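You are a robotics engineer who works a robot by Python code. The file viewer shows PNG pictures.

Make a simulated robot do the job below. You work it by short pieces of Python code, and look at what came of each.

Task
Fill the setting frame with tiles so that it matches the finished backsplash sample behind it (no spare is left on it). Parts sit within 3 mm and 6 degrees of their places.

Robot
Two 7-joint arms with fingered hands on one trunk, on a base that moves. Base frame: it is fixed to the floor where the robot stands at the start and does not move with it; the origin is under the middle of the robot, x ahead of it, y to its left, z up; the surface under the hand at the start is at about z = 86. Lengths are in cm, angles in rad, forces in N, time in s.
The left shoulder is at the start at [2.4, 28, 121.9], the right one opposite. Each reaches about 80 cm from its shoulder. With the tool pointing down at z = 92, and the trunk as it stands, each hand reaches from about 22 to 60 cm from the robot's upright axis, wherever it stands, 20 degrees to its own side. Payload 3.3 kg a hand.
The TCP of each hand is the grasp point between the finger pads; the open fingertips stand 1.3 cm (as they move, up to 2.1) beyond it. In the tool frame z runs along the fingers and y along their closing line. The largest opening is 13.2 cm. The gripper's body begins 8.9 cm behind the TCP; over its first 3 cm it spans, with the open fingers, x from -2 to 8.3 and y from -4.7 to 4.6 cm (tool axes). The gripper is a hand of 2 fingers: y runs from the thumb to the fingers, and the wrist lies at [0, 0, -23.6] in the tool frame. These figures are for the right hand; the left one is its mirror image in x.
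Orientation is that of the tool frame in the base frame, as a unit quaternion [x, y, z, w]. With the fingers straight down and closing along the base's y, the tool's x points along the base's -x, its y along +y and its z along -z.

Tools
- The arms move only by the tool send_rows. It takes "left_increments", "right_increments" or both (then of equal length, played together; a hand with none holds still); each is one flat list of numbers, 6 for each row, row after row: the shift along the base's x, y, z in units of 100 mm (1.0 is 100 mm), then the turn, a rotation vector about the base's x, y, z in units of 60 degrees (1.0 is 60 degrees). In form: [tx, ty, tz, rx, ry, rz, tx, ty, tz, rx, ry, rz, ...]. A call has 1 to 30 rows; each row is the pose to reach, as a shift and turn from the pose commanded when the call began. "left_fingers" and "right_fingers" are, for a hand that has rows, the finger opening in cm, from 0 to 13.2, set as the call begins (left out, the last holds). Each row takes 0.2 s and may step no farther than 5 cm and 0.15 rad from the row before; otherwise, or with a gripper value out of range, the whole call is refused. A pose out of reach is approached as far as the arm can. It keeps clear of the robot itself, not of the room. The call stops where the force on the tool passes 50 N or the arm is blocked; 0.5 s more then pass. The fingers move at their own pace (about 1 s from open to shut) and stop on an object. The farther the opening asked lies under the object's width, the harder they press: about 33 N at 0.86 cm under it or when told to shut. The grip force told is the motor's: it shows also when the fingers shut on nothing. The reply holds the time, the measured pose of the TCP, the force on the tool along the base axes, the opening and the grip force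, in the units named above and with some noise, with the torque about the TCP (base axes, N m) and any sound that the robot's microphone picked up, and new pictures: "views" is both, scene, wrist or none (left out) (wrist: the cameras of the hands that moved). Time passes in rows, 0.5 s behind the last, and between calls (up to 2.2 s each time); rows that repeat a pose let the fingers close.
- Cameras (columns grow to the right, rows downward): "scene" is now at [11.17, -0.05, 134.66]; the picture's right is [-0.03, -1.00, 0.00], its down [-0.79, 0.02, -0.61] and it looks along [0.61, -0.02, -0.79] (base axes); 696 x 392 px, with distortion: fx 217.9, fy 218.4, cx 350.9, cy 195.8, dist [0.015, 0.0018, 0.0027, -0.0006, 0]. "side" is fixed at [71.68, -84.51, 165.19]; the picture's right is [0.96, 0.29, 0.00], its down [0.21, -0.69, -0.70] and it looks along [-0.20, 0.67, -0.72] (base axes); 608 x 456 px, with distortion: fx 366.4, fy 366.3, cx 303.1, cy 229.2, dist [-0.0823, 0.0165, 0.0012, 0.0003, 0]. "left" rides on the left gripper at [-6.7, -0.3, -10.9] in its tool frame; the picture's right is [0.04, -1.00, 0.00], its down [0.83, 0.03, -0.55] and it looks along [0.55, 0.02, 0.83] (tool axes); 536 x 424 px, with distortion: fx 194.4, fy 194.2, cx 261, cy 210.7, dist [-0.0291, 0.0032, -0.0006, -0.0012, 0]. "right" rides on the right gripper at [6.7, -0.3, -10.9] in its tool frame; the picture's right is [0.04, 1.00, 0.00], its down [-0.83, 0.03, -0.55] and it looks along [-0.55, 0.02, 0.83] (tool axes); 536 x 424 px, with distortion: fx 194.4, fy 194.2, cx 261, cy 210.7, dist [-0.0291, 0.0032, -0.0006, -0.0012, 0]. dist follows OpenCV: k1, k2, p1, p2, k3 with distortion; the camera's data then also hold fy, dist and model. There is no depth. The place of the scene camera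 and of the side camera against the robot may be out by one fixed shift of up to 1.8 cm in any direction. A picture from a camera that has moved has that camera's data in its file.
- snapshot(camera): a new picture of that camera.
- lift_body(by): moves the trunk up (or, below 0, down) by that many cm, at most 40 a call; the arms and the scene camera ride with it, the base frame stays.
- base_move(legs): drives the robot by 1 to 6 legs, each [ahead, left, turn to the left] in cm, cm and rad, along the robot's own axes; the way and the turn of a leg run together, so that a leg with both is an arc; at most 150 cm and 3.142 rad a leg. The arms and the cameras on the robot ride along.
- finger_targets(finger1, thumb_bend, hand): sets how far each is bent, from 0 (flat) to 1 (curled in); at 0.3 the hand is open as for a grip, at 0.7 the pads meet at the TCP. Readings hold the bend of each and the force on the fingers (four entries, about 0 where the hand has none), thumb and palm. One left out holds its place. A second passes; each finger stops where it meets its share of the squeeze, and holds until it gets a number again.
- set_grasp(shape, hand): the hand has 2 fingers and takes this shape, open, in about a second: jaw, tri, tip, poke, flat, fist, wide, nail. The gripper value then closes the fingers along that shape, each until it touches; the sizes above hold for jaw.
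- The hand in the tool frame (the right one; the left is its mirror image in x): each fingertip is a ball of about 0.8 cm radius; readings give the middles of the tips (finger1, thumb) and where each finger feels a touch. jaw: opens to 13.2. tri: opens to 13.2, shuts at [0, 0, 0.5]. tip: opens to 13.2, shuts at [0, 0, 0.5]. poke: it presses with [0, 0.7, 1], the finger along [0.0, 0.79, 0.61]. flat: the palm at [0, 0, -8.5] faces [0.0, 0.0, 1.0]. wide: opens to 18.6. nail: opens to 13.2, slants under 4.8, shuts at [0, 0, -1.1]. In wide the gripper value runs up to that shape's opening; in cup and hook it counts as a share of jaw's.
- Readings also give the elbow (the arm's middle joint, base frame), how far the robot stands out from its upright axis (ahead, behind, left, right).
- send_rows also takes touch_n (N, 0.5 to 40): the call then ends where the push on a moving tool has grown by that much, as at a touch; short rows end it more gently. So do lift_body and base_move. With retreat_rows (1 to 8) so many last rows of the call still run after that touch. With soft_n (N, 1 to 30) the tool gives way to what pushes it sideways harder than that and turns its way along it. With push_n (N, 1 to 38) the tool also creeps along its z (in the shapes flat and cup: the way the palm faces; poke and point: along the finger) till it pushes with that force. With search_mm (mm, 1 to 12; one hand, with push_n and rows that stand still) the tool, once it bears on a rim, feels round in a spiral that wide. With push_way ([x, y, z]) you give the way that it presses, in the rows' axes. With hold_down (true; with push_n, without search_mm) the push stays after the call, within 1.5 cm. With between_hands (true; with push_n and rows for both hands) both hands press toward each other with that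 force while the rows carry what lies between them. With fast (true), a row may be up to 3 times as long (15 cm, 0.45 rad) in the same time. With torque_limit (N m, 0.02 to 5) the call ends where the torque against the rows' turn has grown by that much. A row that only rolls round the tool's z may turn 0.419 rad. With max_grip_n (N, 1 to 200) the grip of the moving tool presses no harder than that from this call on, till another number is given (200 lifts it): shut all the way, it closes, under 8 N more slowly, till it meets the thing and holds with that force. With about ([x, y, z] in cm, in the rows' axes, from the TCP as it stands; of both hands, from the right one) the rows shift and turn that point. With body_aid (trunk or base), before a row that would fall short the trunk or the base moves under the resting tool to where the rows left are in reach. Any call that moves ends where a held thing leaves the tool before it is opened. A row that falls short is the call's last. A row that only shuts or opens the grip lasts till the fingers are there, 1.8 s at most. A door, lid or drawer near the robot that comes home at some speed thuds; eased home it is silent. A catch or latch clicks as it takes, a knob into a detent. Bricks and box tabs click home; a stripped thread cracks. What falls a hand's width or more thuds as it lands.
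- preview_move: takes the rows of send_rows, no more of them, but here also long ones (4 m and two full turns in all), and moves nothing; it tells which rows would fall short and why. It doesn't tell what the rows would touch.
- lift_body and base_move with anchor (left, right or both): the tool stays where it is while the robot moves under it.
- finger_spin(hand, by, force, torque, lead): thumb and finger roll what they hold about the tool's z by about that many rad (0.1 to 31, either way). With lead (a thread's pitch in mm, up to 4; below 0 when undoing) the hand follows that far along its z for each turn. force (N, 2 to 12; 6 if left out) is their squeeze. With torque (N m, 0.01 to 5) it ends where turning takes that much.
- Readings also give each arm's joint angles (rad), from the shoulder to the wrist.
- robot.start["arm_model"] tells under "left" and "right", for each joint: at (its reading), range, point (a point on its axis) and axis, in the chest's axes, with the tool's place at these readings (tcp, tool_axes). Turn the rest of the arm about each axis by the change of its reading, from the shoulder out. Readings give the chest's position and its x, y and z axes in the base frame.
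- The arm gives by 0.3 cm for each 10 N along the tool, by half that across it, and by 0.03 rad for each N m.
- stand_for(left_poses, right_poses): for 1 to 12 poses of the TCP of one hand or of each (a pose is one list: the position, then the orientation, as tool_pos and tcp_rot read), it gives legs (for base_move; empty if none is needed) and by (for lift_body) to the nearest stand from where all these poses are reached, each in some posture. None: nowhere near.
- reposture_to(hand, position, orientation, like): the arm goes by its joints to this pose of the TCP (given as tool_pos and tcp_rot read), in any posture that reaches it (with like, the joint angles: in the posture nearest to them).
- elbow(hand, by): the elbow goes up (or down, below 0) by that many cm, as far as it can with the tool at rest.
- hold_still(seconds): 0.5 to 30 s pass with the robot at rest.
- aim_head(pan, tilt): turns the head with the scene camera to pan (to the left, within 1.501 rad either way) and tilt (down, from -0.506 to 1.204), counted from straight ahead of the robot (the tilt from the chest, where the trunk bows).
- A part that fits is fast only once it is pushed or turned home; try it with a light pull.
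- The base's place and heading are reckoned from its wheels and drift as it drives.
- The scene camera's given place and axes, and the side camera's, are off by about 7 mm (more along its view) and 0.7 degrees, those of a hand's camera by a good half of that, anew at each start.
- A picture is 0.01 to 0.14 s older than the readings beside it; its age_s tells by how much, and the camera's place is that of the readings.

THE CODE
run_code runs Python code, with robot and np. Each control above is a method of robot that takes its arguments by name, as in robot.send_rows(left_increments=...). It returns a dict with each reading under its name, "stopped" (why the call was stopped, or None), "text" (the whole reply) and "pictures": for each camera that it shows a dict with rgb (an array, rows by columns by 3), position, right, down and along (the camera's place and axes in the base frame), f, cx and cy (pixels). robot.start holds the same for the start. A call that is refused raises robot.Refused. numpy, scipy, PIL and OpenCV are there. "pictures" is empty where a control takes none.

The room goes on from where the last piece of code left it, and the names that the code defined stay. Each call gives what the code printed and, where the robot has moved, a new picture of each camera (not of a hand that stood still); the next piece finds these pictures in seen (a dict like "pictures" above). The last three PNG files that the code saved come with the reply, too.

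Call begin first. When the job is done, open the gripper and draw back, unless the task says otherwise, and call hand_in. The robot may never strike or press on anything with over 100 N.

Request:
begin()

```text
The code runs in /workdir/runs/start0.
time: 0.0
left_tool_pos: [34.38, 32.54, 115.04]
left_tcp_rot: [-0.001, 1.0, 0.0, -0.001]
left_force: [-0.1, -0.4, -0.3]
left_ft_torque: [0.01, 0.0, -0.03]
left_gripper_width: 13.21
left_finger_force: 0.1
left_shape: jaw
left_bend: [0.3, 0.3]
left_finger forces: [0.0, 0.0, 0.1, 0.1, 0.0, 0.0]
left_fingertips: [[-0.09, 7.48, 0.53], [0.0, -7.5, 0.5]]
left_joint angles: [2.686, 0.625, -2.25, 1.833, -1.461, 0.813, -2.192]
left_elbow: [15.41, 43.05, 143.33]
right_tool_pos: [34.63, -2.49, 118.44]
right_tcp_rot: [0.0, 1.0, -0.001, -0.001]
right_force: [-0.2, -0.3, -0.5]
right_ft_torque: [-0.01, -0.01, -0.03]
right_gripper_width: 13.18
right_finger_force: 0.1
right_shape: jaw
right_bend: [0.3, 0.3]
right_finger forces: [0.0, 0.0, 0.0, 0.0, 0.1, 0.0]
right_fingertips: [[0.04, 7.3, 0.49], [-0.02, -7.4, 0.5]]
right_joint angles: [2.555, -0.239, -1.969, 1.166, -1.452, 1.1, 1.269]
right_elbow: [18.91, -18.51, 144.03]
trunk travel left (down, up): [-50.0, 26.1]
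robot x, y, heading: [0.08, -0.04, 0.001]
stands out: [43.5, 28.0, 50.9, 34.1]
chest position: [0.77, 0.17, 121.84]
chest axes: [[0.9997, 0.0, -0.0228], [0.0, 1.0, -0.0016], [0.0228, 0.0016, 0.9997]]
head pan, tilt: [-0.03, 0.908]
at 0 s; pictures: scene, right, left, side
```

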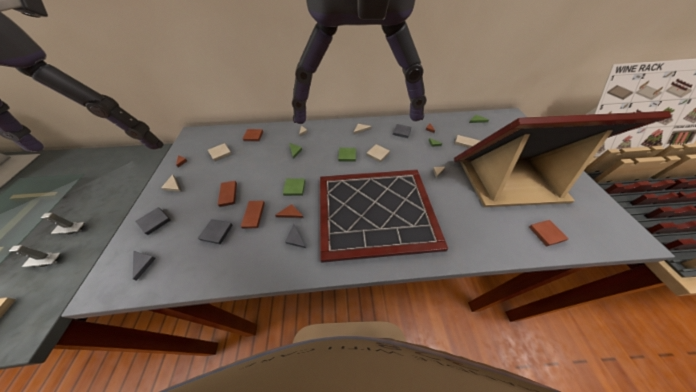

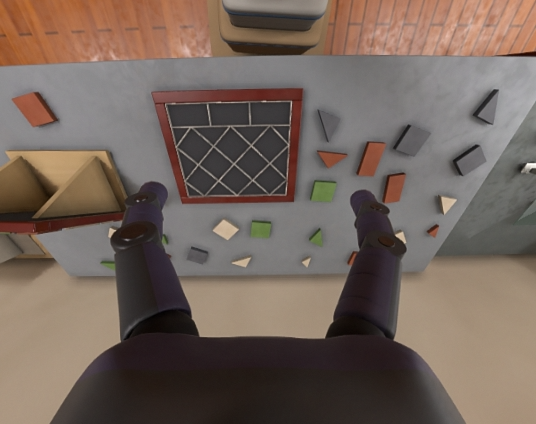

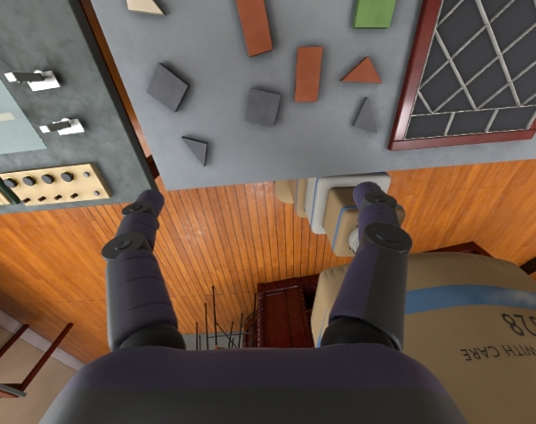

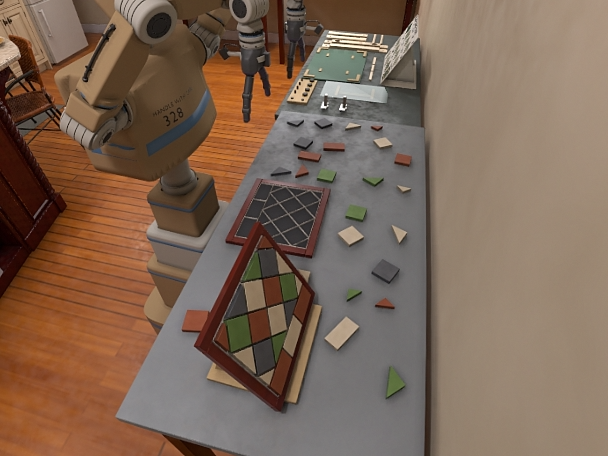

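```python
import cv2, os, json
from PIL import Image
print(robot.start.keys())
P=robot.start['pictures']
for k,v in P.items():
    print(k,{kk:(vv if kk!='rgb' else vv.shape) for kk,vv in v.items()})
def save(img,name,s=1,box=None):
    if box is not None:
        x0,y0,x1,y1=box; img=img[y0:y1,x0:x1]
    if s!=1: img=cv2.resize(img,None,fx=s,fy=s,interpolation=cv2.INTER_CUBIC)
    Image.fromarray(img).save(name)
save(P['side']['rgb'],'a.png',5,(180,210,340,420))
save(P['scene']['rgb'],'b.png',3,(100,90,600,300))
print(robot.start['arm_model'])
print(os.getcwd(), os.listdir('.'))
```

```text
dict_keys(['stopped', 'text', 'time', 'left_tool_pos', 'left_tcp_rot', 'left_force', 'left_ft_torque', 'left_gripper_width', 'left_finger_force', 'left_shape', 'left_bend', 'left_finger forces', 'left_fingertips', 'left_joint angles', 'left_elbow', 'right_tool_pos', 'right_tcp_rot', 'right_force', 'right_ft_torque', 'right_gripper_width', 'right_finger_force', 'right_shape', 'right_bend', 'right_finger forces', 'right_fingertips', 'right_joint angles', 'right_elbow', 'trunk travel left (down, up)', 'robot x, y, heading', 'stands out', 'chest position', 'chest axes', 'head pan, tilt', 'pictures', 'arm_model'])
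scene {'position': array([ 1.1170e+01, -5.0000e-02,  1.3466e+02]), 'right': array([-0.029 , -0.9996,  0.0017]), 'down': array([-0.7893,  0.0219, -0.6136]), 'along': array([ 0.6133, -0.0191, -0.7896]), 'f': 217.9, 'cx': 350.9, 'cy': 195.8, 'fy': 218.4, 'dist': array([ 0.015 ,  0.0018,  0.0027, -0.0006,  0.    ]), 'model': 'radial', 'age_s': 0.019, 'rgb': (392, 696, 3)}
right {'position': array([ 27.78,  -2.84, 129.23]), 'right': array([-0.0406,  0.9992, -0.0031]), 'down': array([0.8337, 0.0355, 0.5511]), 'along': array([ 0.5507,  0.0198, -0.8345]), 'f': 194.4, 'cx': 261.0, 'cy': 210.7, 'fy': 194.2, 'dist': array([-0.0291,  0.0032, -0.0006, -0.0012,  0.    ]), 'model': 'radial', 'age_s': 0.049, 'rgb': (424, 536, 3)}
left {'position': array([ 41.09,  32.22, 125.63]), 'right': array([-4.080e-02, -9.992e-01,  5.000e-04]), 'down': array([-0.8311,  0.0343,  0.5551]), 'along': array([-0.5546,  0.0222, -0.8317]), 'f': 194.4, 'cx': 261.0, 'cy': 210.7, 'fy': 194.2, 'dist': array([-0.0291,  0.0032, -0.0006, -0.0012,  0.    ]), 'model': 'radial', 'age_s': 0.026, 'rgb': (424, 536, 3)}
side {'position': array([ 71.68, -84.51, 165.19]), 'right': array([0.9581, 0.2865, 0.    ]), 'down': array([ 0.2055, -0.6873, -0.6967]), 'along': array([-0.1996,  0.6675, -0.7174]), 'f': 366.4, 'cx': 303.1, 'cy': 229.2, 'fy': 366.3, 'dist': array([-0.0823,  0.0165,  0.0012,  0.0003,  0.    ]), 'model': 'radial', 'age_s': 0.114, 'rgb': (456, 608, 3)}
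{'left': {'at': [2.68571, 0.62413, -2.25043, 1.8326, -1.46154, 0.81263, -2.19283], 'range': [[-1.15192, 2.96706], [-0.40143, 2.56563], [-2.56563, 2.56563], [0.03491, 2.51327], [-1.46608, 1.46608], [-2.00713, 2.00713], [-3.00197, 3.00197]], 'point': [[1.62, 21.22, 0.12], [1.61, 27.83, 0.13], [4.72, 32.92, 6.52], [14.11, 43.03, 21.78], [28.44, 29.09, 22.68], [32.73, 32.1, 17.92], [32.86, 32.11, 12.42]], 'axis': [[0.0, -1.0, -0.0016], [-0.8992, -0.0007, 0.4375], [-0.355, -0.5833, -0.7306], [0.5387, 0.511, -0.6698], [-0.5406, -0.4, -0.7401], [-0.5836, 0.812, -0.0126], [-0.0241, -0.0018, 0.9997]], 'slides': [False, False, False, False, False, False, False], 'tcp': [33.3, 32.14, -5.71], 'tool_axes': [[-0.9997, -0.0013, -0.0241], [-0.0013, 1.0, 0.0018], [0.0241, 0.0018, -0.9997]]}, 'right': {'at': [2.55551, -0.23963, -1.96943, 1.16571, -1.45124, 1.09903, 1.26885], 'range': [[-1.15192, 2.96706], [-0.40143, 2.56563], [-2.56563, 2.56563], [0.03491, 2.51327], [-1.46608, 1.46608], [-2.00713, 2.00713], [-3.00197, 3.00197]], 'point': [[1.62, -21.61, 0.06], [1.62, -28.22, 0.04], [6.29, -26.15, 7.13], [17.77, -18.8, 22.55], [26.81, -1.04, 24.25], [32.91, -2.91, 21.18], [33.04, -2.91, 15.68]], 'axis': [[0.0, -1.0, -0.0016], [0.8348, 0.0009, -0.5506], [0.5348, 0.2362, 0.8113], [-0.8201, 0.3763, 0.4311], [0.4114, -0.136, 0.9013], [0.2971, 0.9548, 0.0085], [0.0251, 0.0011, -0.9997]], 'slides': [False, False, False, False, False, False, False], 'tcp': [33.5, -2.89, -2.45], 'tool_axes': [[-0.9997, -0.0002, -0.0251], [-0.0002, 1.0, 0.001], [0.0251, 0.0011, -0.9997]]}}
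/workdir/runs/start0 ['now.json', '.link', '.new', 'a.png', '.mark', '.shown', 'printed.txt', 'pics', 'b.png']
at 0 s; pictures: a.png, b.png
```

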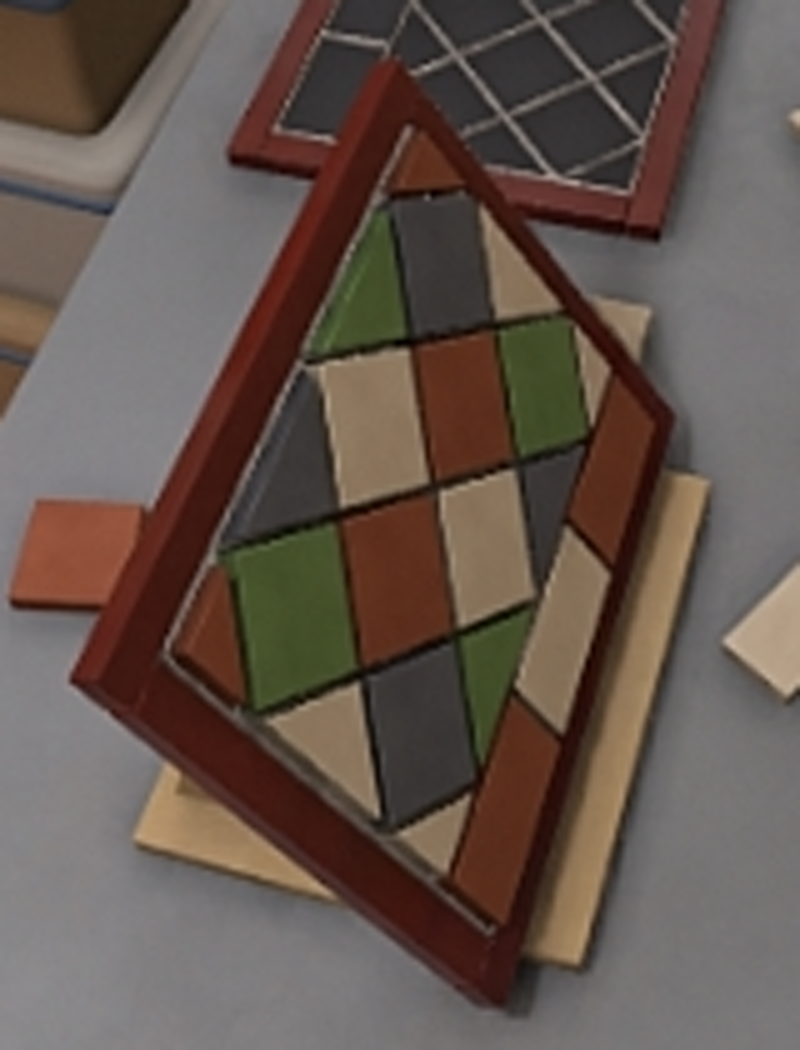

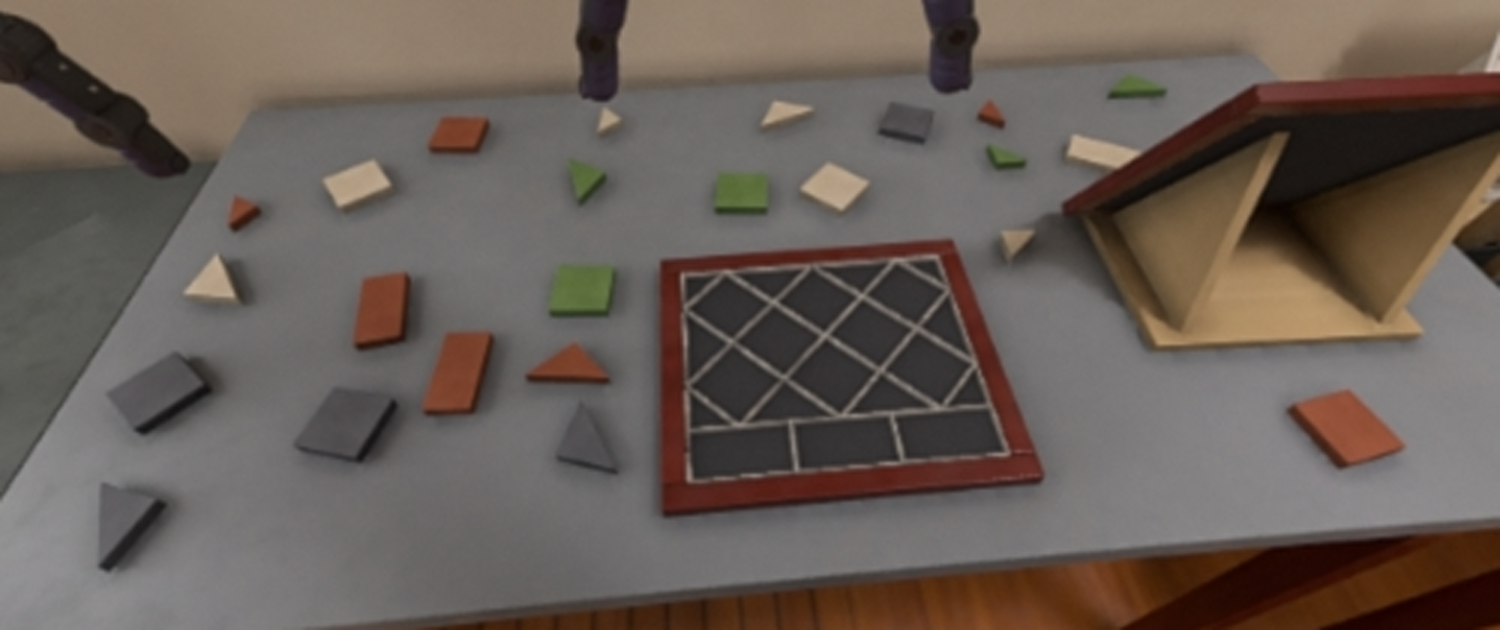

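```python
from scipy.spatial.transform import Rotation as Rot
def Kof(c): return np.array([[c['f'],0,c['cx']],[0,c.get('fy',c['f']),c['cy']],[0,0,1.]])
def Rof(c): return np.array([c['right'],c['down'],c['along']],float)
def proj(c,X):
    X=np.asarray(X,float).reshape(-1,3)
    Y=(X-np.asarray(c['position']))@Rof(c).T
    x=Y[:,0]/Y[:,2]; y=Y[:,1]/Y[:,2]
    k1,k2,p1,p2,k3=c['dist']; r2=x*x+y*y
    d=1+k1*r2+k2*r2**2+k3*r2**3
    xd=x*d+2*p1*x*y+p2*(r2+2*x*x); yd=y*d+p1*(r2+2*y*y)+2*p2*x*y
    uv=np.stack([c['f']*xd+c['cx'],c.get('fy',c['f'])*yd+c['cy']],1)
    uv[Y[:,2]<=0.1]=-1e4
    return uv
def ray(c,uv):
    uv=np.asarray(uv,float).reshape(-1,1,2)
    n=cv2.undistortPointsIter(uv,Kof(c),np.asarray(c['dist'],float),None,None,(3,50,1e-9)).reshape(-1,2)
    d=np.c_[n,np.ones(len(n))]@Rof(c)
    return d/np.linalg.norm(d,axis=1,keepdims=True)
def onz(c,uv,z):
    d=ray(c,uv); p=np.asarray(c['position'],float)
    return p+d*((z-p[2])/d[:,2])[:,None]
def topview(c,z,x0,x1,y0,y1,s=10,grid=0,interp=cv2.INTER_CUBIC):
    # up = +x, left=+y
    H=int(round((x1-x0)*s)); W=int(round((y1-y0)*s))
    xs=x1-(np.arange(H)+.5)/s; ys=y1-(np.arange(W)+.5)/s
    XX,YY=np.meshgrid(xs,ys,indexing='ij')
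    uv=proj(c,np.stack([XX,YY,np.full_like(XX,z)],-1)).reshape(H,W,2).astype(np.float32)
    im=cv2.remap(c['rgb'],uv[...,0],uv[...,1],interp)
    if grid:
        im=im.copy()
        for x in np.arange(np.ceil(x0/grid)*grid,x1,grid):
            r=int((x1-x)*s); cv2.line(im,(0,r),(8,r),(255,255,0),1); cv2.putText(im,'%g'%x,(10,r+4),0,0.4,(255,255,0),1)
            for y in np.arange(np.ceil(y0/grid)*grid,y1,grid):
                cv2.circle(im,(int((y1-y)*s),r),1,(255,255,0),-1)
        for y in np.arange(np.ceil(y0/grid)*grid,y1,grid):
            q=int((y1-y)*s); cv2.line(im,(q,0),(q,8),(255,255,0),1); cv2.putText(im,'%g'%y,(q-8,20),0,0.4,(255,255,0),1)
    return im
side=P['side']
src=np.array([[165,655],[412,128],[655,420],[495,930]])/5+[180,210]-0.4
n=cv2.undistortPoints(src.reshape(-1,1,2),Kof(side),side['dist'],P=Kof(side)).reshape(-1,2)
und=cv2.undistort(side['rgb'],Kof(side),side['dist'])
Hm=cv2.getPerspectiveTransform(n.astype(np.float32),np.float32([[60,60],[660,60],[660,660],[60,660]]))
save(cv2.warpPerspective(und,Hm,(720,720),flags=cv2.INTER_CUBIC),'a.png')
save(topview(P['scene'],86.5,15,85,-65,55,11,5),'b.png')
save(topview(P['right'],86.5,15,85,-65,55,11,5),'c.png')
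```

```text
at 0 s; pictures: a.png, b.png, c.png
```

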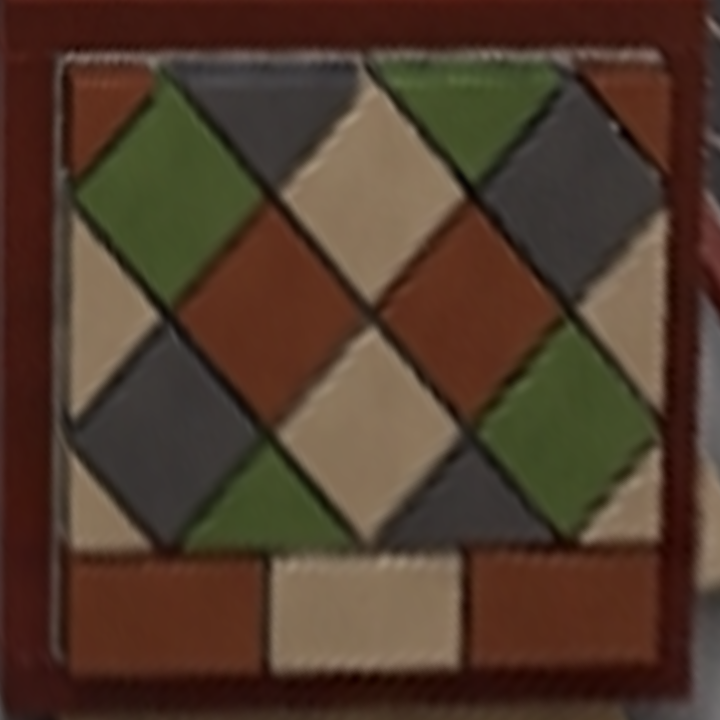

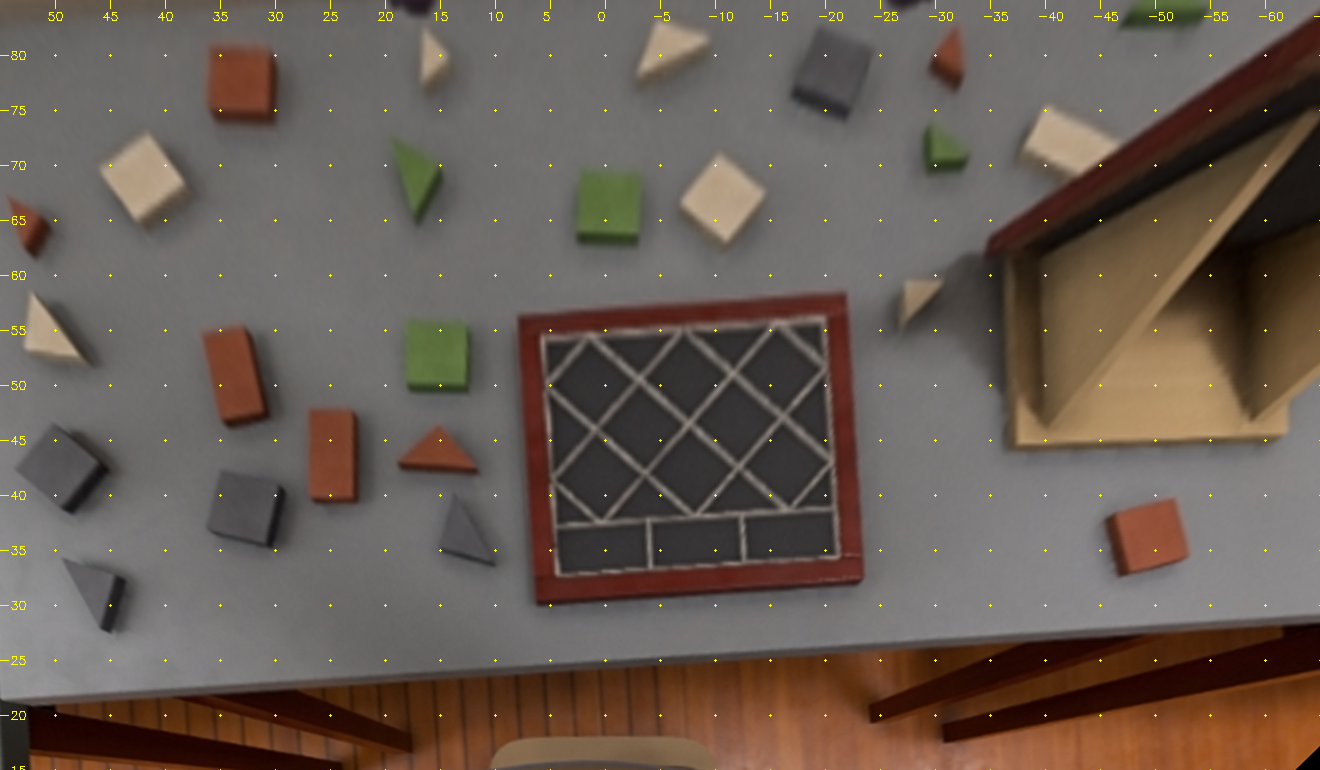

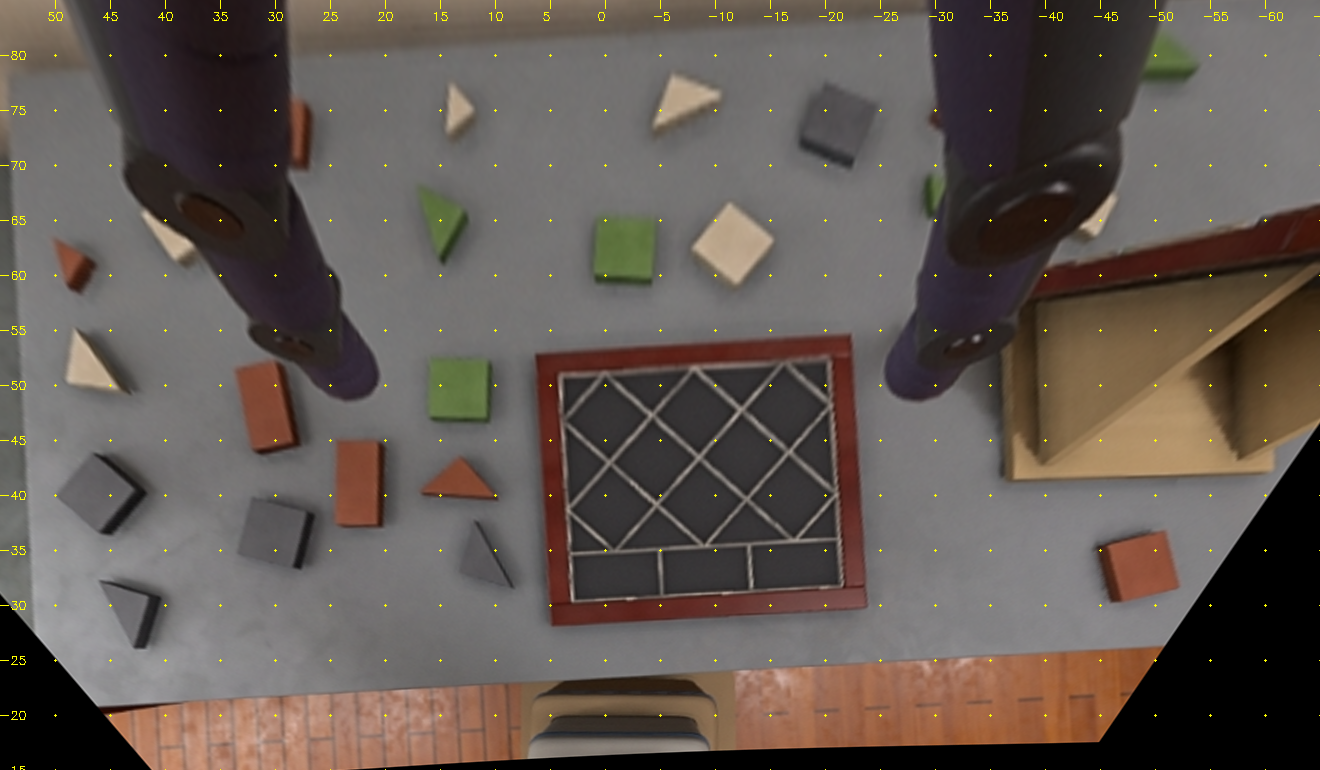

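```python
import time, pickle
S={'r':robot.start}
def upd(r):
    S['r']=r; return r
def pose(h):
    r=S['r']; return np.array(r[h+'_tool_pos'],float), Rot.from_quat(r[h+'_tcp_rot'])
DOWN=Rot.from_quat([0,1,0,0])
def RY(yaw_deg,tilt_deg=0,roll_deg=0):
    # yaw about base z, tilt about tool y, roll about tool x
    return Rot.from_euler('z',yaw_deg,degrees=True)*DOWN*Rot.from_euler('y',tilt_deg,degrees=True)*Rot.from_euler('x',roll_deg,degrees=True)
def L(p,R): return [float(v) for v in p]+[float(v) for v in R.as_quat()]
for h,p in [('right',[42,-9,87]),('right',[53,-9,87]),('right',[62,-9,87]),('right',[75,-6,87]),('right',[75,-30,87]),('right',[80,-50,87]),('right',[33,-49,87]),('left',[42,-9,87]),('left',[53,-20,87]),('left',[73,30,87]),('left',[61,48,87]),('left',[75,13,87])]:
    try:
        r=robot.stand_for(**{h+'_poses':[L(p,RY(0 if h=='right' else 180))]})
        print(h,p,{k:v for k,v in r.items() if k!='pictures'})
    except Exception as e: print(h,p,e)
```

```text
right [42, -9, 87] {'stopped': None, 'text': 'legs: []\nby: 0.0', 'legs': [], 'by': 0.0}
right [53, -9, 87] {'stopped': None, 'text': 'legs: [[7.5, 7.5, 0.0]]\nby: -10.0', 'legs': [[7.5, 7.5, 0.0]], 'by': -10.0}
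right [62, -9, 87] {'stopped': None, 'text': 'legs: [[15.0, 7.5, 0.0]]\nby: -10.0', 'legs': [[15.0, 7.5, 0.0]], 'by': -10.0}
right [75, -6, 87] {'stopped': None, 'text': 'legs: [[15.0, 7.5, 0.0], [0.0, 0.0, 0.524]]\nby: -10.0', 'legs': [[15.0, 7.5, 0.0], [0.0, 0.0, 0.524]], 'by': -10.0}
right [75, -30, 87] {'stopped': None, 'text': 'legs: [[15.0, 0.0, 0.0], [0.0, 0.0, 0.524]]\nby: -10.0', 'legs': [[15.0, 0.0, 0.0], [0.0, 0.0, 0.524]], 'by': -10.0}
right [80, -50, 87] {'stopped': None, 'text': 'legs: [[15.0, -22.5, 0.0], [0.0, 0.0, 1.047]]\nby: -10.0', 'legs': [[15.0, -22.5, 0.0], [0.0, 0.0, 1.047]], 'by': -10.0}
right [33, -49, 87] {'stopped': None, 'text': 'legs: []\nby: 0.0', 'legs': [], 'by': 0.0}
left [42, -9, 87] {'stopped': None, 'text': 'legs: [[0.0, -7.5, 0.0], [0.0, 0.0, -0.262]]\nby: 0.0', 'legs': [[0.0, -7.5, 0.0], [0.0, 0.0, -0.262]], 'by': 0.0}
left [53, -20, 87] {'stopped': None, 'text': 'legs: [[7.5, -22.5, 0.0], [0.0, 0.0, -0.262]]\nby: 0.0', 'legs': [[7.5, -22.5, 0.0], [0.0, 0.0, -0.262]], 'by': 0.0}
left [73, 30, 87] {'stopped': None, 'text': 'legs: [[15.0, 0.0, 0.0], [0.0, 0.0, -0.524]]\nby: -10.0', 'legs': [[15.0, 0.0, 0.0], [0.0, 0.0, -0.524]], 'by': -10.0}
left [61, 48, 87] {'stopped': None, 'text': 'legs: [[15.0, 7.5, 0.0]]\nby: -10.0', 'legs': [[15.0, 7.5, 0.0]], 'by': -10.0}
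left [75, 13, 87] {'stopped': None, 'text': 'legs: [[15.0, 0.0, 0.0], [0.0, 0.0, -0.524]]\nby: -10.0', 'legs': [[15.0, 0.0, 0.0], [0.0, 0.0, -0.524]], 'by': -10.0}
at 0 s; pictures: scene, side
```

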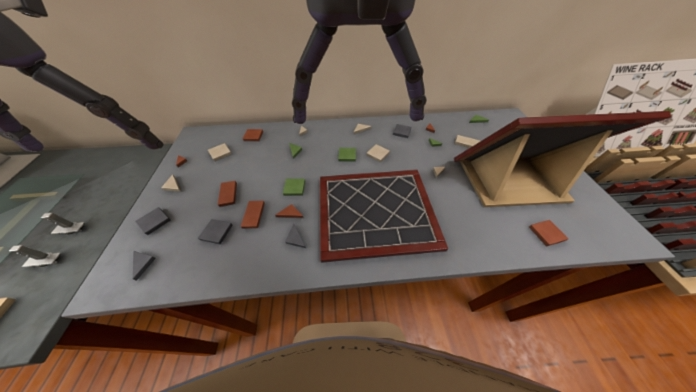

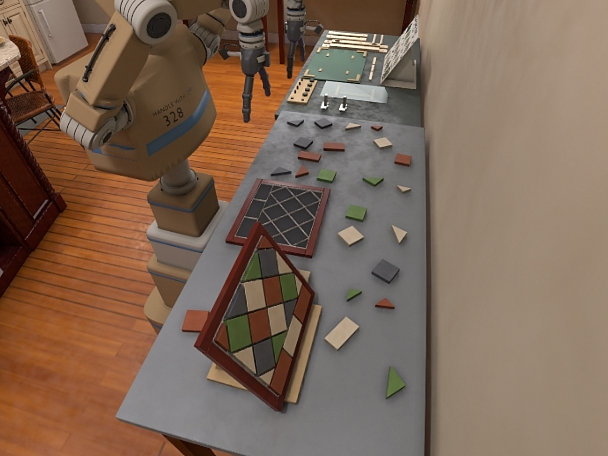

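```python
CMD={}
LOG=[]
def rows_for(p0,R0,wps,step=3.0,astep=0.12,hold=0):
    rows=[]; p,R=np.array(p0,float),R0
    for (p1,R1) in wps:
        p1=np.array(p1,float); rv=(R1*R.inv()).as_rotvec()
        n=int(max(1,np.ceil(np.linalg.norm(p1-p)/step),np.ceil(np.linalg.norm(rv)/astep)))
        for i in range(1,n+1):
            rows.append((p+(p1-p)*i/n,Rot.from_rotvec(rv*i/n)*R))
        p,R=p1,R1
    rows+= [rows[-1]]*hold
    return rows
def enc(rows,p0,R0):
    out=[]
    for p,R in rows:
        out+=list((p-p0)/10)+list((R*R0.inv()).as_rotvec()/(np.pi/3))
    return [float(v) for v in out]
def cmd(h):
    pm,Rm=pose(h)
    if h in CMD:
        p,R=CMD[h]
        if np.linalg.norm(p-pm)<0.6 and (R*Rm.inv()).magnitude()<0.04: return p,R
    return pm,Rm
def move(h,p=None,R=None,wps=None,step=3.0,astep=0.12,hold=0,fingers=None,views='none',verbose=True,**kw):
    p0,R0=cmd(h)
    if wps is None: wps=[(p0 if p is None else p, R0 if R is None else R)]
    rows=rows_for(p0,R0,wps,step,astep,hold)
    while rows:
        k=0
        while k<min(30,len(rows)) and (rows[k][1]*R0.inv()).magnitude()<2.8: k+=1
        ch,rows=rows[:k],rows[k:]
        a={h+'_increments':enc(ch,p0,R0)}
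        if fingers is not None: a[h+'_fingers']=float(fingers); fingers=None
        r=upd(robot.send_rows(views=(views if not rows else 'none'),**a,**kw))
        p0,R0=ch[-1]; CMD[h]=(p0,R0)
        pm,Rm=pose(h)
        err=np.linalg.norm(pm-p0); aerr=(Rm*R0.inv()).magnitude()
        if r['stopped'] or err>0.6 or aerr>0.04:
            CMD.pop(h,None)
            if verbose: print('  !',h,'stopped:',r['stopped'],'err',(pm-p0).round(2),round(aerr,3))
            break
    return r
def st(h):
    r=S['r']; p,R=pose(h)
    e=(R*DOWN.inv()).as_euler('zyx',degrees=True)
    print(h,'t',r['time'],'p',p,'ypr',e.round(1),'F',r[h+'_force'],'w',r[h+'_gripper_width'],'gf',r[h+'_finger_force'],'q',r[h+'_joint angles'])
def snap(cam):
    r=robot.snapshot(camera=cam)
    return r
r=move('right',[40,-9,104],RY(0),hold=2,views='wrist')
print(r['text'])
r=snap('right'); print(r.keys()); print(r['text'])
```

```text
time: 2.5
left_tool_pos: [34.41, 32.54, 115.06]
left_tcp_rot: [-0.001, 1.0, 0.0, -0.002]
left_force: [0.1, 0.1, -0.2]
left_mean force: [0.14, 0.2, 0.07]
left_ft_torque: [-0.01, 0.02, 0.03]
left_gripper_width: 13.21
left_finger_force: 0.1
left_shape: jaw
left_bend: [0.3, 0.3]
left_finger forces: [0.0, 0.0, 0.0, 0.0, 0.1, 0.1]
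left_fingertips: [[-0.09, 7.48, 0.53], [0.0, -7.5, 0.5]]
left_joint angles: [2.686, 0.625, -2.251, 1.831, -1.463, 0.813, -2.197]
left_elbow: [15.41, 43.05, 143.33]
right_tool_pos: [39.93, -9.18, 103.98]
right_tcp_rot: [0.0, 1.0, -0.001, -0.001]
right_force: [-1.1, 0.4, 0.2]
right_mean force: [-0.05, -0.17, -0.16]
right_ft_torque: [-0.01, -0.01, 0.01]
right_gripper_width: 13.18
right_finger_force: 0.0
right_shape: jaw
right_bend: [0.3, 0.3]
right_finger forces: [0.0, 0.1, 0.0, 0.0, 0.0, 0.1]
right_fingertips: [[0.04, 7.3, 0.49], [-0.02, -7.4, 0.5]]
right_joint angles: [2.234, 0.03, -2.046, 1.534, -1.147, 0.656, 1.491]
right_elbow: [26.68, -26.46, 138.43]
right joints allow a turn about the tool's z of: [1.571, -4.712]
trunk travel left (down, up): [-50.0, 26.1]
robot x, y, heading: [0.08, -0.04, 0.001]
stands out: [44.1, 28.0, 50.9, 34.2]
chest position: [0.81, 0.12, 121.83]
chest axes: [[0.9997, 0.0, -0.0232], [0.0, 1.0, -0.0011], [0.0232, 0.0011, 0.9997]]
head pan, tilt: [-0.03, 0.908]
dict_keys(['stopped', 'text', 'taken', 'pictures'])
taken
at 2 s; pictures: scene, right, side
```

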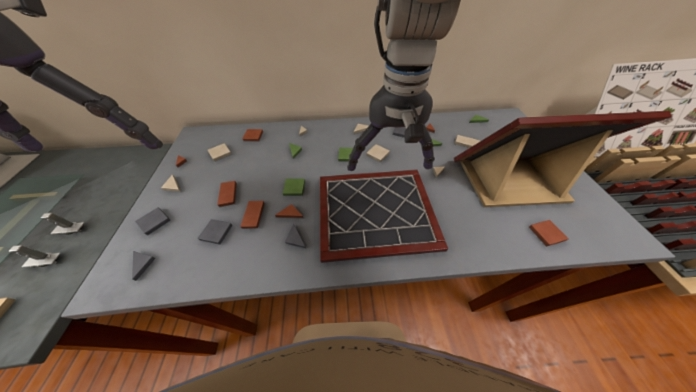

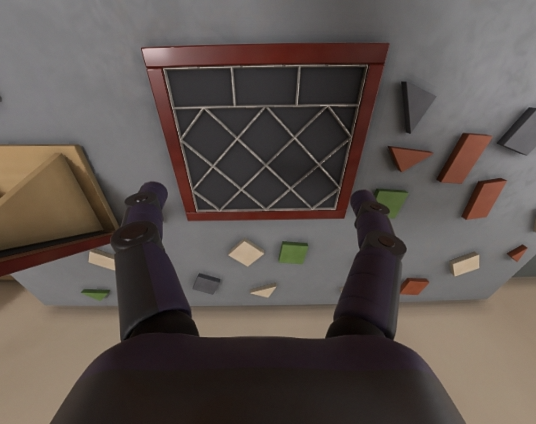

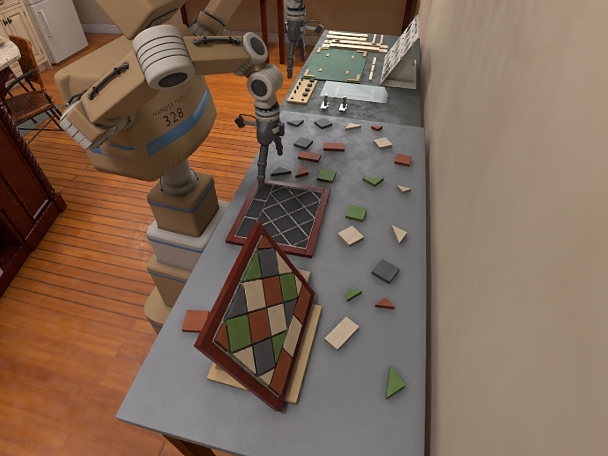

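```python
def look(h,n=1):
    cs=[robot.snapshot(camera=h)['pictures'][h] for i in range(n)]
    c=dict(cs[0])
    if n>1:
        c['rgb']=np.mean([x['rgb'].astype(float) for x in cs],0).round().astype(np.uint8)
        for k in ['position','right','down','along']: c[k]=np.mean([x[k] for x in cs],0)
        c['all']=np.array([x['position'] for x in cs])
    c['read']={k:v for k,v in S['r'].items() if k not in('pictures','text')}
    c['hand']=h
    return c
t=time.time()
c=look('right',4); print(c['all'],time.time()-t)
for i in range(4):
    r=upd(robot.hold_still(seconds=0.5)); print(r['right_tool_pos'],r['right_tcp_rot'],r['right_joint angles'],r['time'])
CAL=[c]
r=move('right',[38,-9,94],RY(0),hold=2); st('right')
c=look('right',3); CAL.append(c)
save(c['rgb'],'a.png',2.5,(0,0,536,340))
```

```text
[[ 33.03  -9.52 114.92]
 [ 33.03  -9.52 114.92]
 [ 33.03  -9.52 114.92]
 [ 33.03  -9.52 114.92]] 6.539381504058838
[39.88, -9.15, 103.97] [0.0, 1.0, -0.001, -0.001] [2.234, 0.03, -2.044, 1.538, -1.147, 0.654, 1.492] 3.0
[39.88, -9.16, 103.97] [0.0, 1.0, -0.001, -0.001] [2.234, 0.03, -2.044, 1.538, -1.147, 0.654, 1.492] 3.5
[39.88, -9.16, 103.97] [0.0, 1.0, -0.001, -0.001] [2.234, 0.03, -2.044, 1.538, -1.147, 0.654, 1.492] 4.0
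[39.88, -9.16, 103.97] [0.0, 1.0, -0.001, -0.001] [2.234, 0.03, -2.044, 1.538, -1.147, 0.654, 1.492] 4.5
right t 5.9 p [37.74 -9.1  93.96] ypr [ 0.   0.1 -0.1] F [-0.7, 0.1, 0.0] w 13.18 gf 0.1 q [2.014, 0.038, -2.079, 1.679, -1.044, 0.37, 1.63]
at 6 s; pictures: scene, right, side, a.png
```

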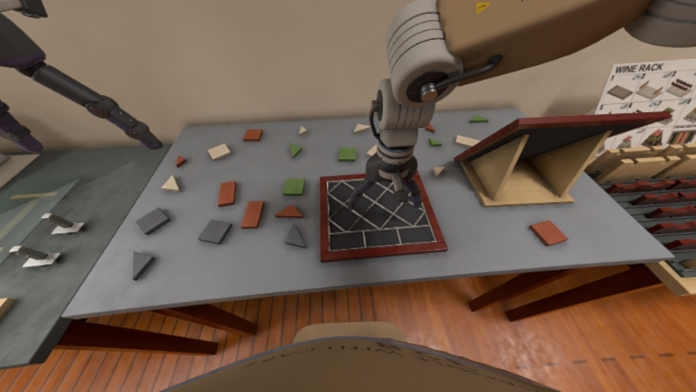

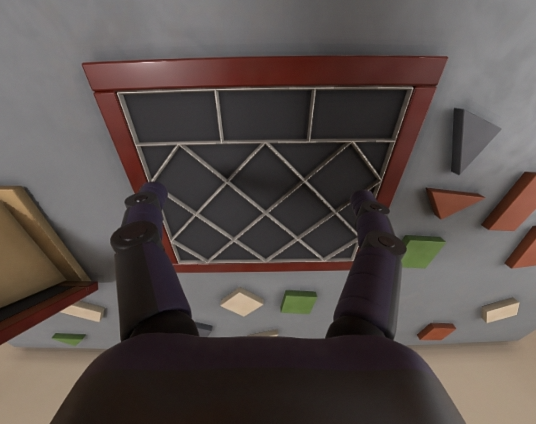

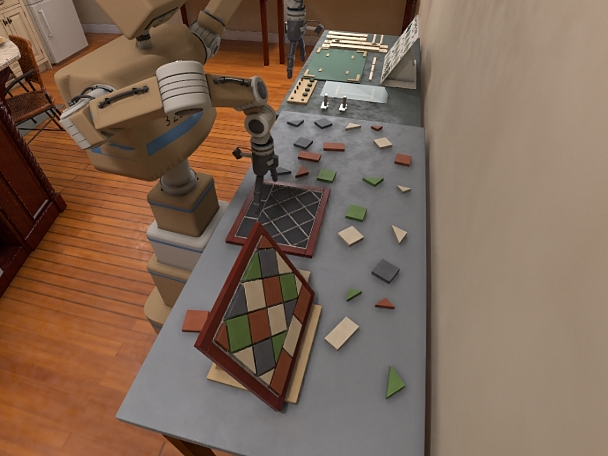

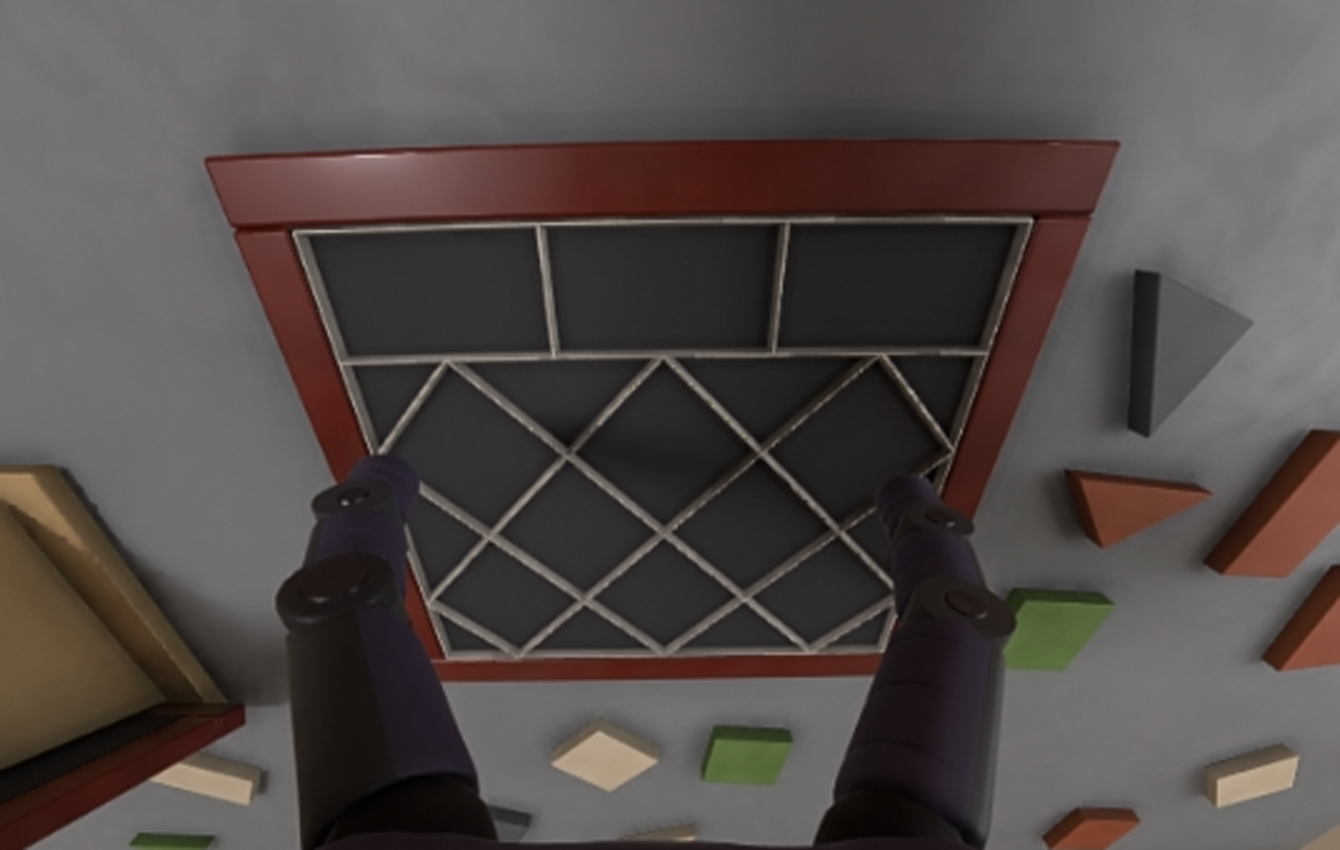

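```python
AM=robot.start['arm_model']
def fk_chest(h,q):
    m=AM[h]; R=np.eye(3); t=np.zeros(3); pts=[]; axs=[]
    for i in range(7):
        a=np.array(m['axis'][i],float); a/=np.linalg.norm(a); p=np.array(m['point'][i],float)
        pts.append(R@p+t); axs.append(R@a)
        Ri=Rot.from_rotvec(a*(q[i]-m['at'][i])).as_matrix()
        t=R@(p-Ri@p)+t; R=R@Ri
    return R@np.array(m['tcp'])+t, R@np.array(m['tool_axes']).T, np.array(pts), np.array(axs)
def chest(r=None):
    r=r or S['r']; return np.array(r['chest position'],float), np.array(r['chest axes'],float).T
def fk(h,q,ch=None):
    cp,cR=ch or chest(); p,R,pts,axs=fk_chest(h,q)
    return cR@p+cp, cR@R, pts@cR.T+cp, axs@cR.T
p,R,pts,_=fk('right',S['r']['right_joint angles']); print(p,pose('right')[0],pts.round(1))
views=[([44,-9,96],RY(0,-20)),([42,-4,97],RY(45)),([41,-6,97],RY(90)),([43,-9,97],RY(135)),([43,-9,97],RY(180)),([41,-9,103],RY(180)),([42,-11,97],RY(-45)),([41,-11,97],RY(-80))]
for p,R in views:
    p0,R0=cmd('right')
    y0=(R0*DOWN.inv()).as_euler('zyx',degrees=True)[0]
    if np.allclose(p,[42,-11,97]):
        move('right',[41,-9,100],RY(90)); move('right',[41,-9,100],RY(0))
    r=move('right',p,R,hold=3); upd(robot.hold_still(seconds=0.5)); st('right')
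    CAL.append(look('right',1))
ims=[c['rgb'] for c in CAL[2:]]
save(np.vstack([np.hstack(ims[0:3]),np.hstack(ims[3:6]),np.hstack(ims[6:8]+[ims[0]*0])]),'a.png')
```

```text
[37.48933796 -9.34824862 94.09488197] [37.74 -9.1  93.96] [[  2.5 -21.6 121.9]
 [  2.5 -28.2 121.9]
 [ 10.5 -28.5 125.5]
 [ 29.7 -26.8 132.6]
 [ 34.9  -9.4 124.3]
 [ 37.5  -9.3 117.7]
 [ 37.5  -9.3 112.2]]
right t 7.6 p [43.69 -9.19 95.9 ] ypr [  0.1 -20.   -0.2] F [0.5, -0.7, 0.4] w 13.18 gf 0.0 q [2.087, 0.026, -2.112, 1.801, -1.018, 0.023, 1.74]
right t 10.5 p [41.86 -4.21 96.99] ypr [45.  -0.1  0.1] F [0.2, -0.1, 1.2] w 13.18 gf 0.1 q [2.098, -0.183, -2.211, 1.347, -0.937, 0.637, 0.791]
right t 13.1 p [40.82 -6.1  97.09] ypr [89.7  0.2 -0.1] F [-0.1, -0.3, -0.5] w 13.18 gf 0.0 q [2.143, -0.124, -2.239, 1.473, -0.876, 0.613, 0.063]
right t 15.7 p [42.86 -9.18 97.22] ypr [ 1.35e+02  1.00e-01 -1.00e-01] F [-0.3, 0.4, 0.3] w 13.18 gf 0.0 q [2.115, -0.052, -2.248, 1.436, -0.93, 0.609, -0.846]
right t 18.3 p [42.68 -9.03 96.94] ypr [-1.799e+02 -0.000e+00 -1.000e-01] F [-1.1, -0.4, 0.2] w 13.18 gf 0.0 q [2.124, -0.063, -2.267, 1.442, -0.906, 0.613, -1.621]
right t 20.1 p [ 40.93  -9.2  102.95] ypr [-179.9   -0.    -0.2] F [0.5, 0.0, 0.7] w 13.18 gf 0.1 q [2.271, -0.017, -2.192, 1.527, -0.969, 0.703, -1.599]
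right t 29.1 p [ 41.6  -11.04  97.19] ypr [-44.8   0.   -0.4] F [0.0, -0.1, 0.1] w 13.18 gf 0.1 q [1.991, 0.091, -1.976, 1.487, -1.241, 0.422, 2.168]
right t 31.5 p [ 40.7  -11.03  97.05] ypr [-79.9  -0.1  -0.2] F [0.0, 0.6, -0.6] w 13.18 gf 0.1 q [1.963, 0.113, -1.916, 1.534, -1.286, 0.375, 2.805]
at 32 s; pictures: scene, right, side, a.png
```

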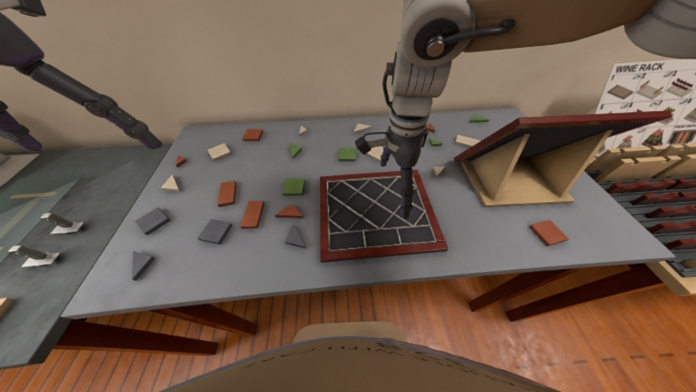

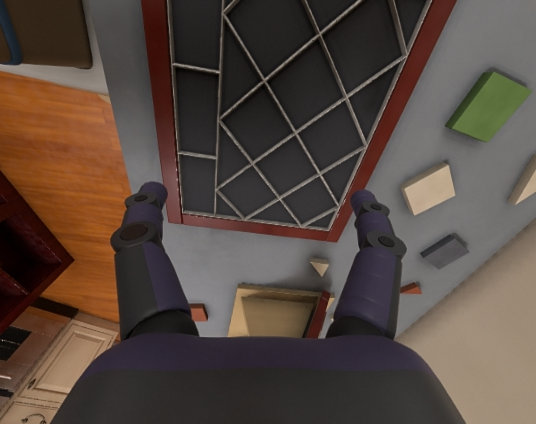

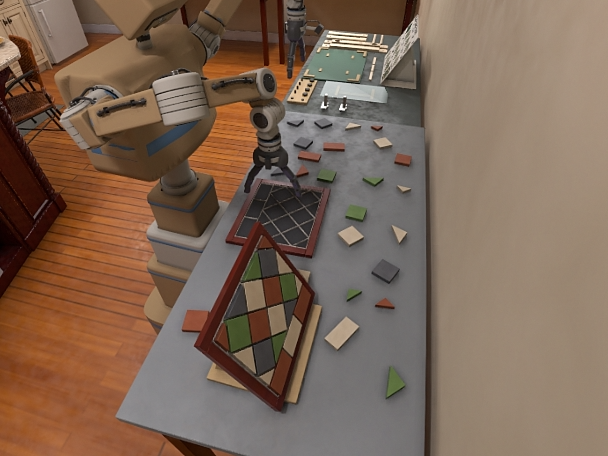

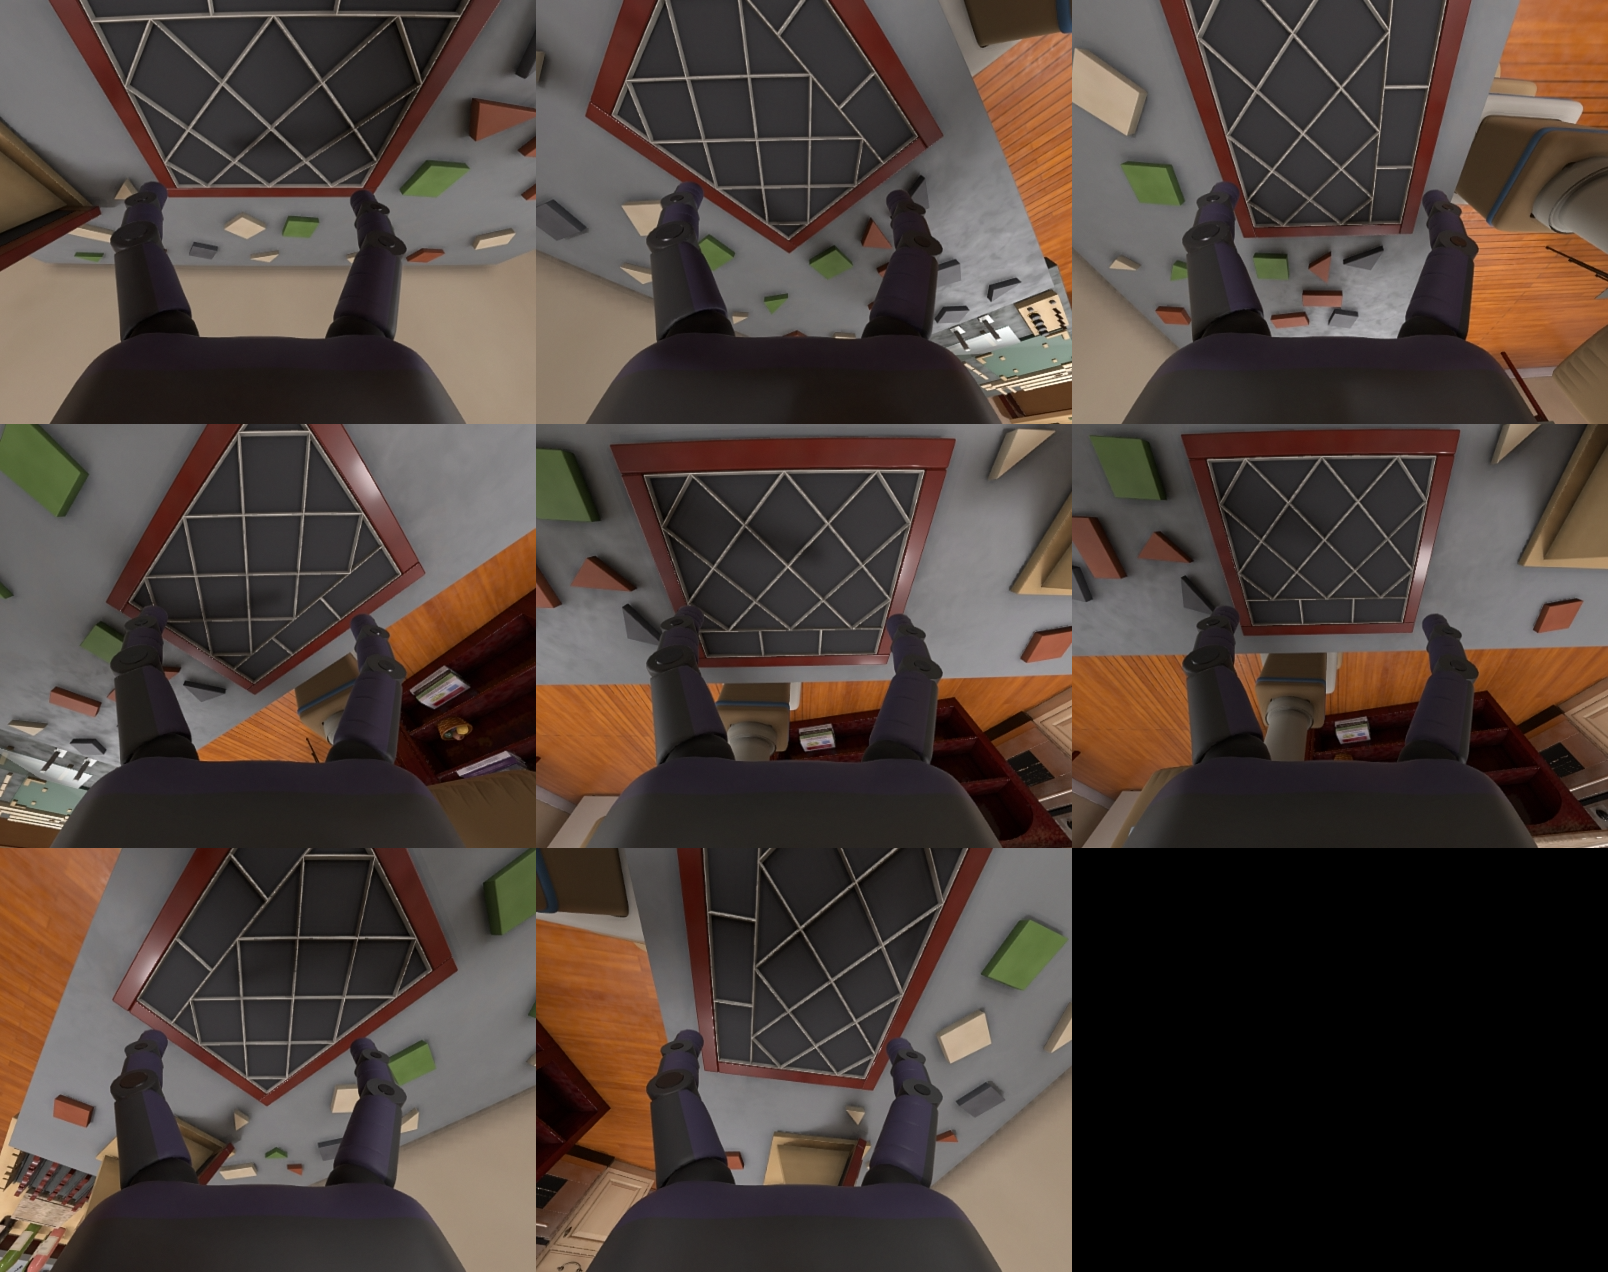

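```python
pickle.dump(CAL,open('cal.pkl','wb'))
save(CAL[3]['rgb'],'a.png',4,(60,0,420,260))
ims=[topview(CAL[i],86.8,25,58,-27,10,14,5) for i in (0,1,4,6,7,9)]
save(np.vstack([np.hstack(ims[:3]),np.hstack(ims[3:])]),'b.png')
```

```text
at 32 s; pictures: a.png, b.png
```

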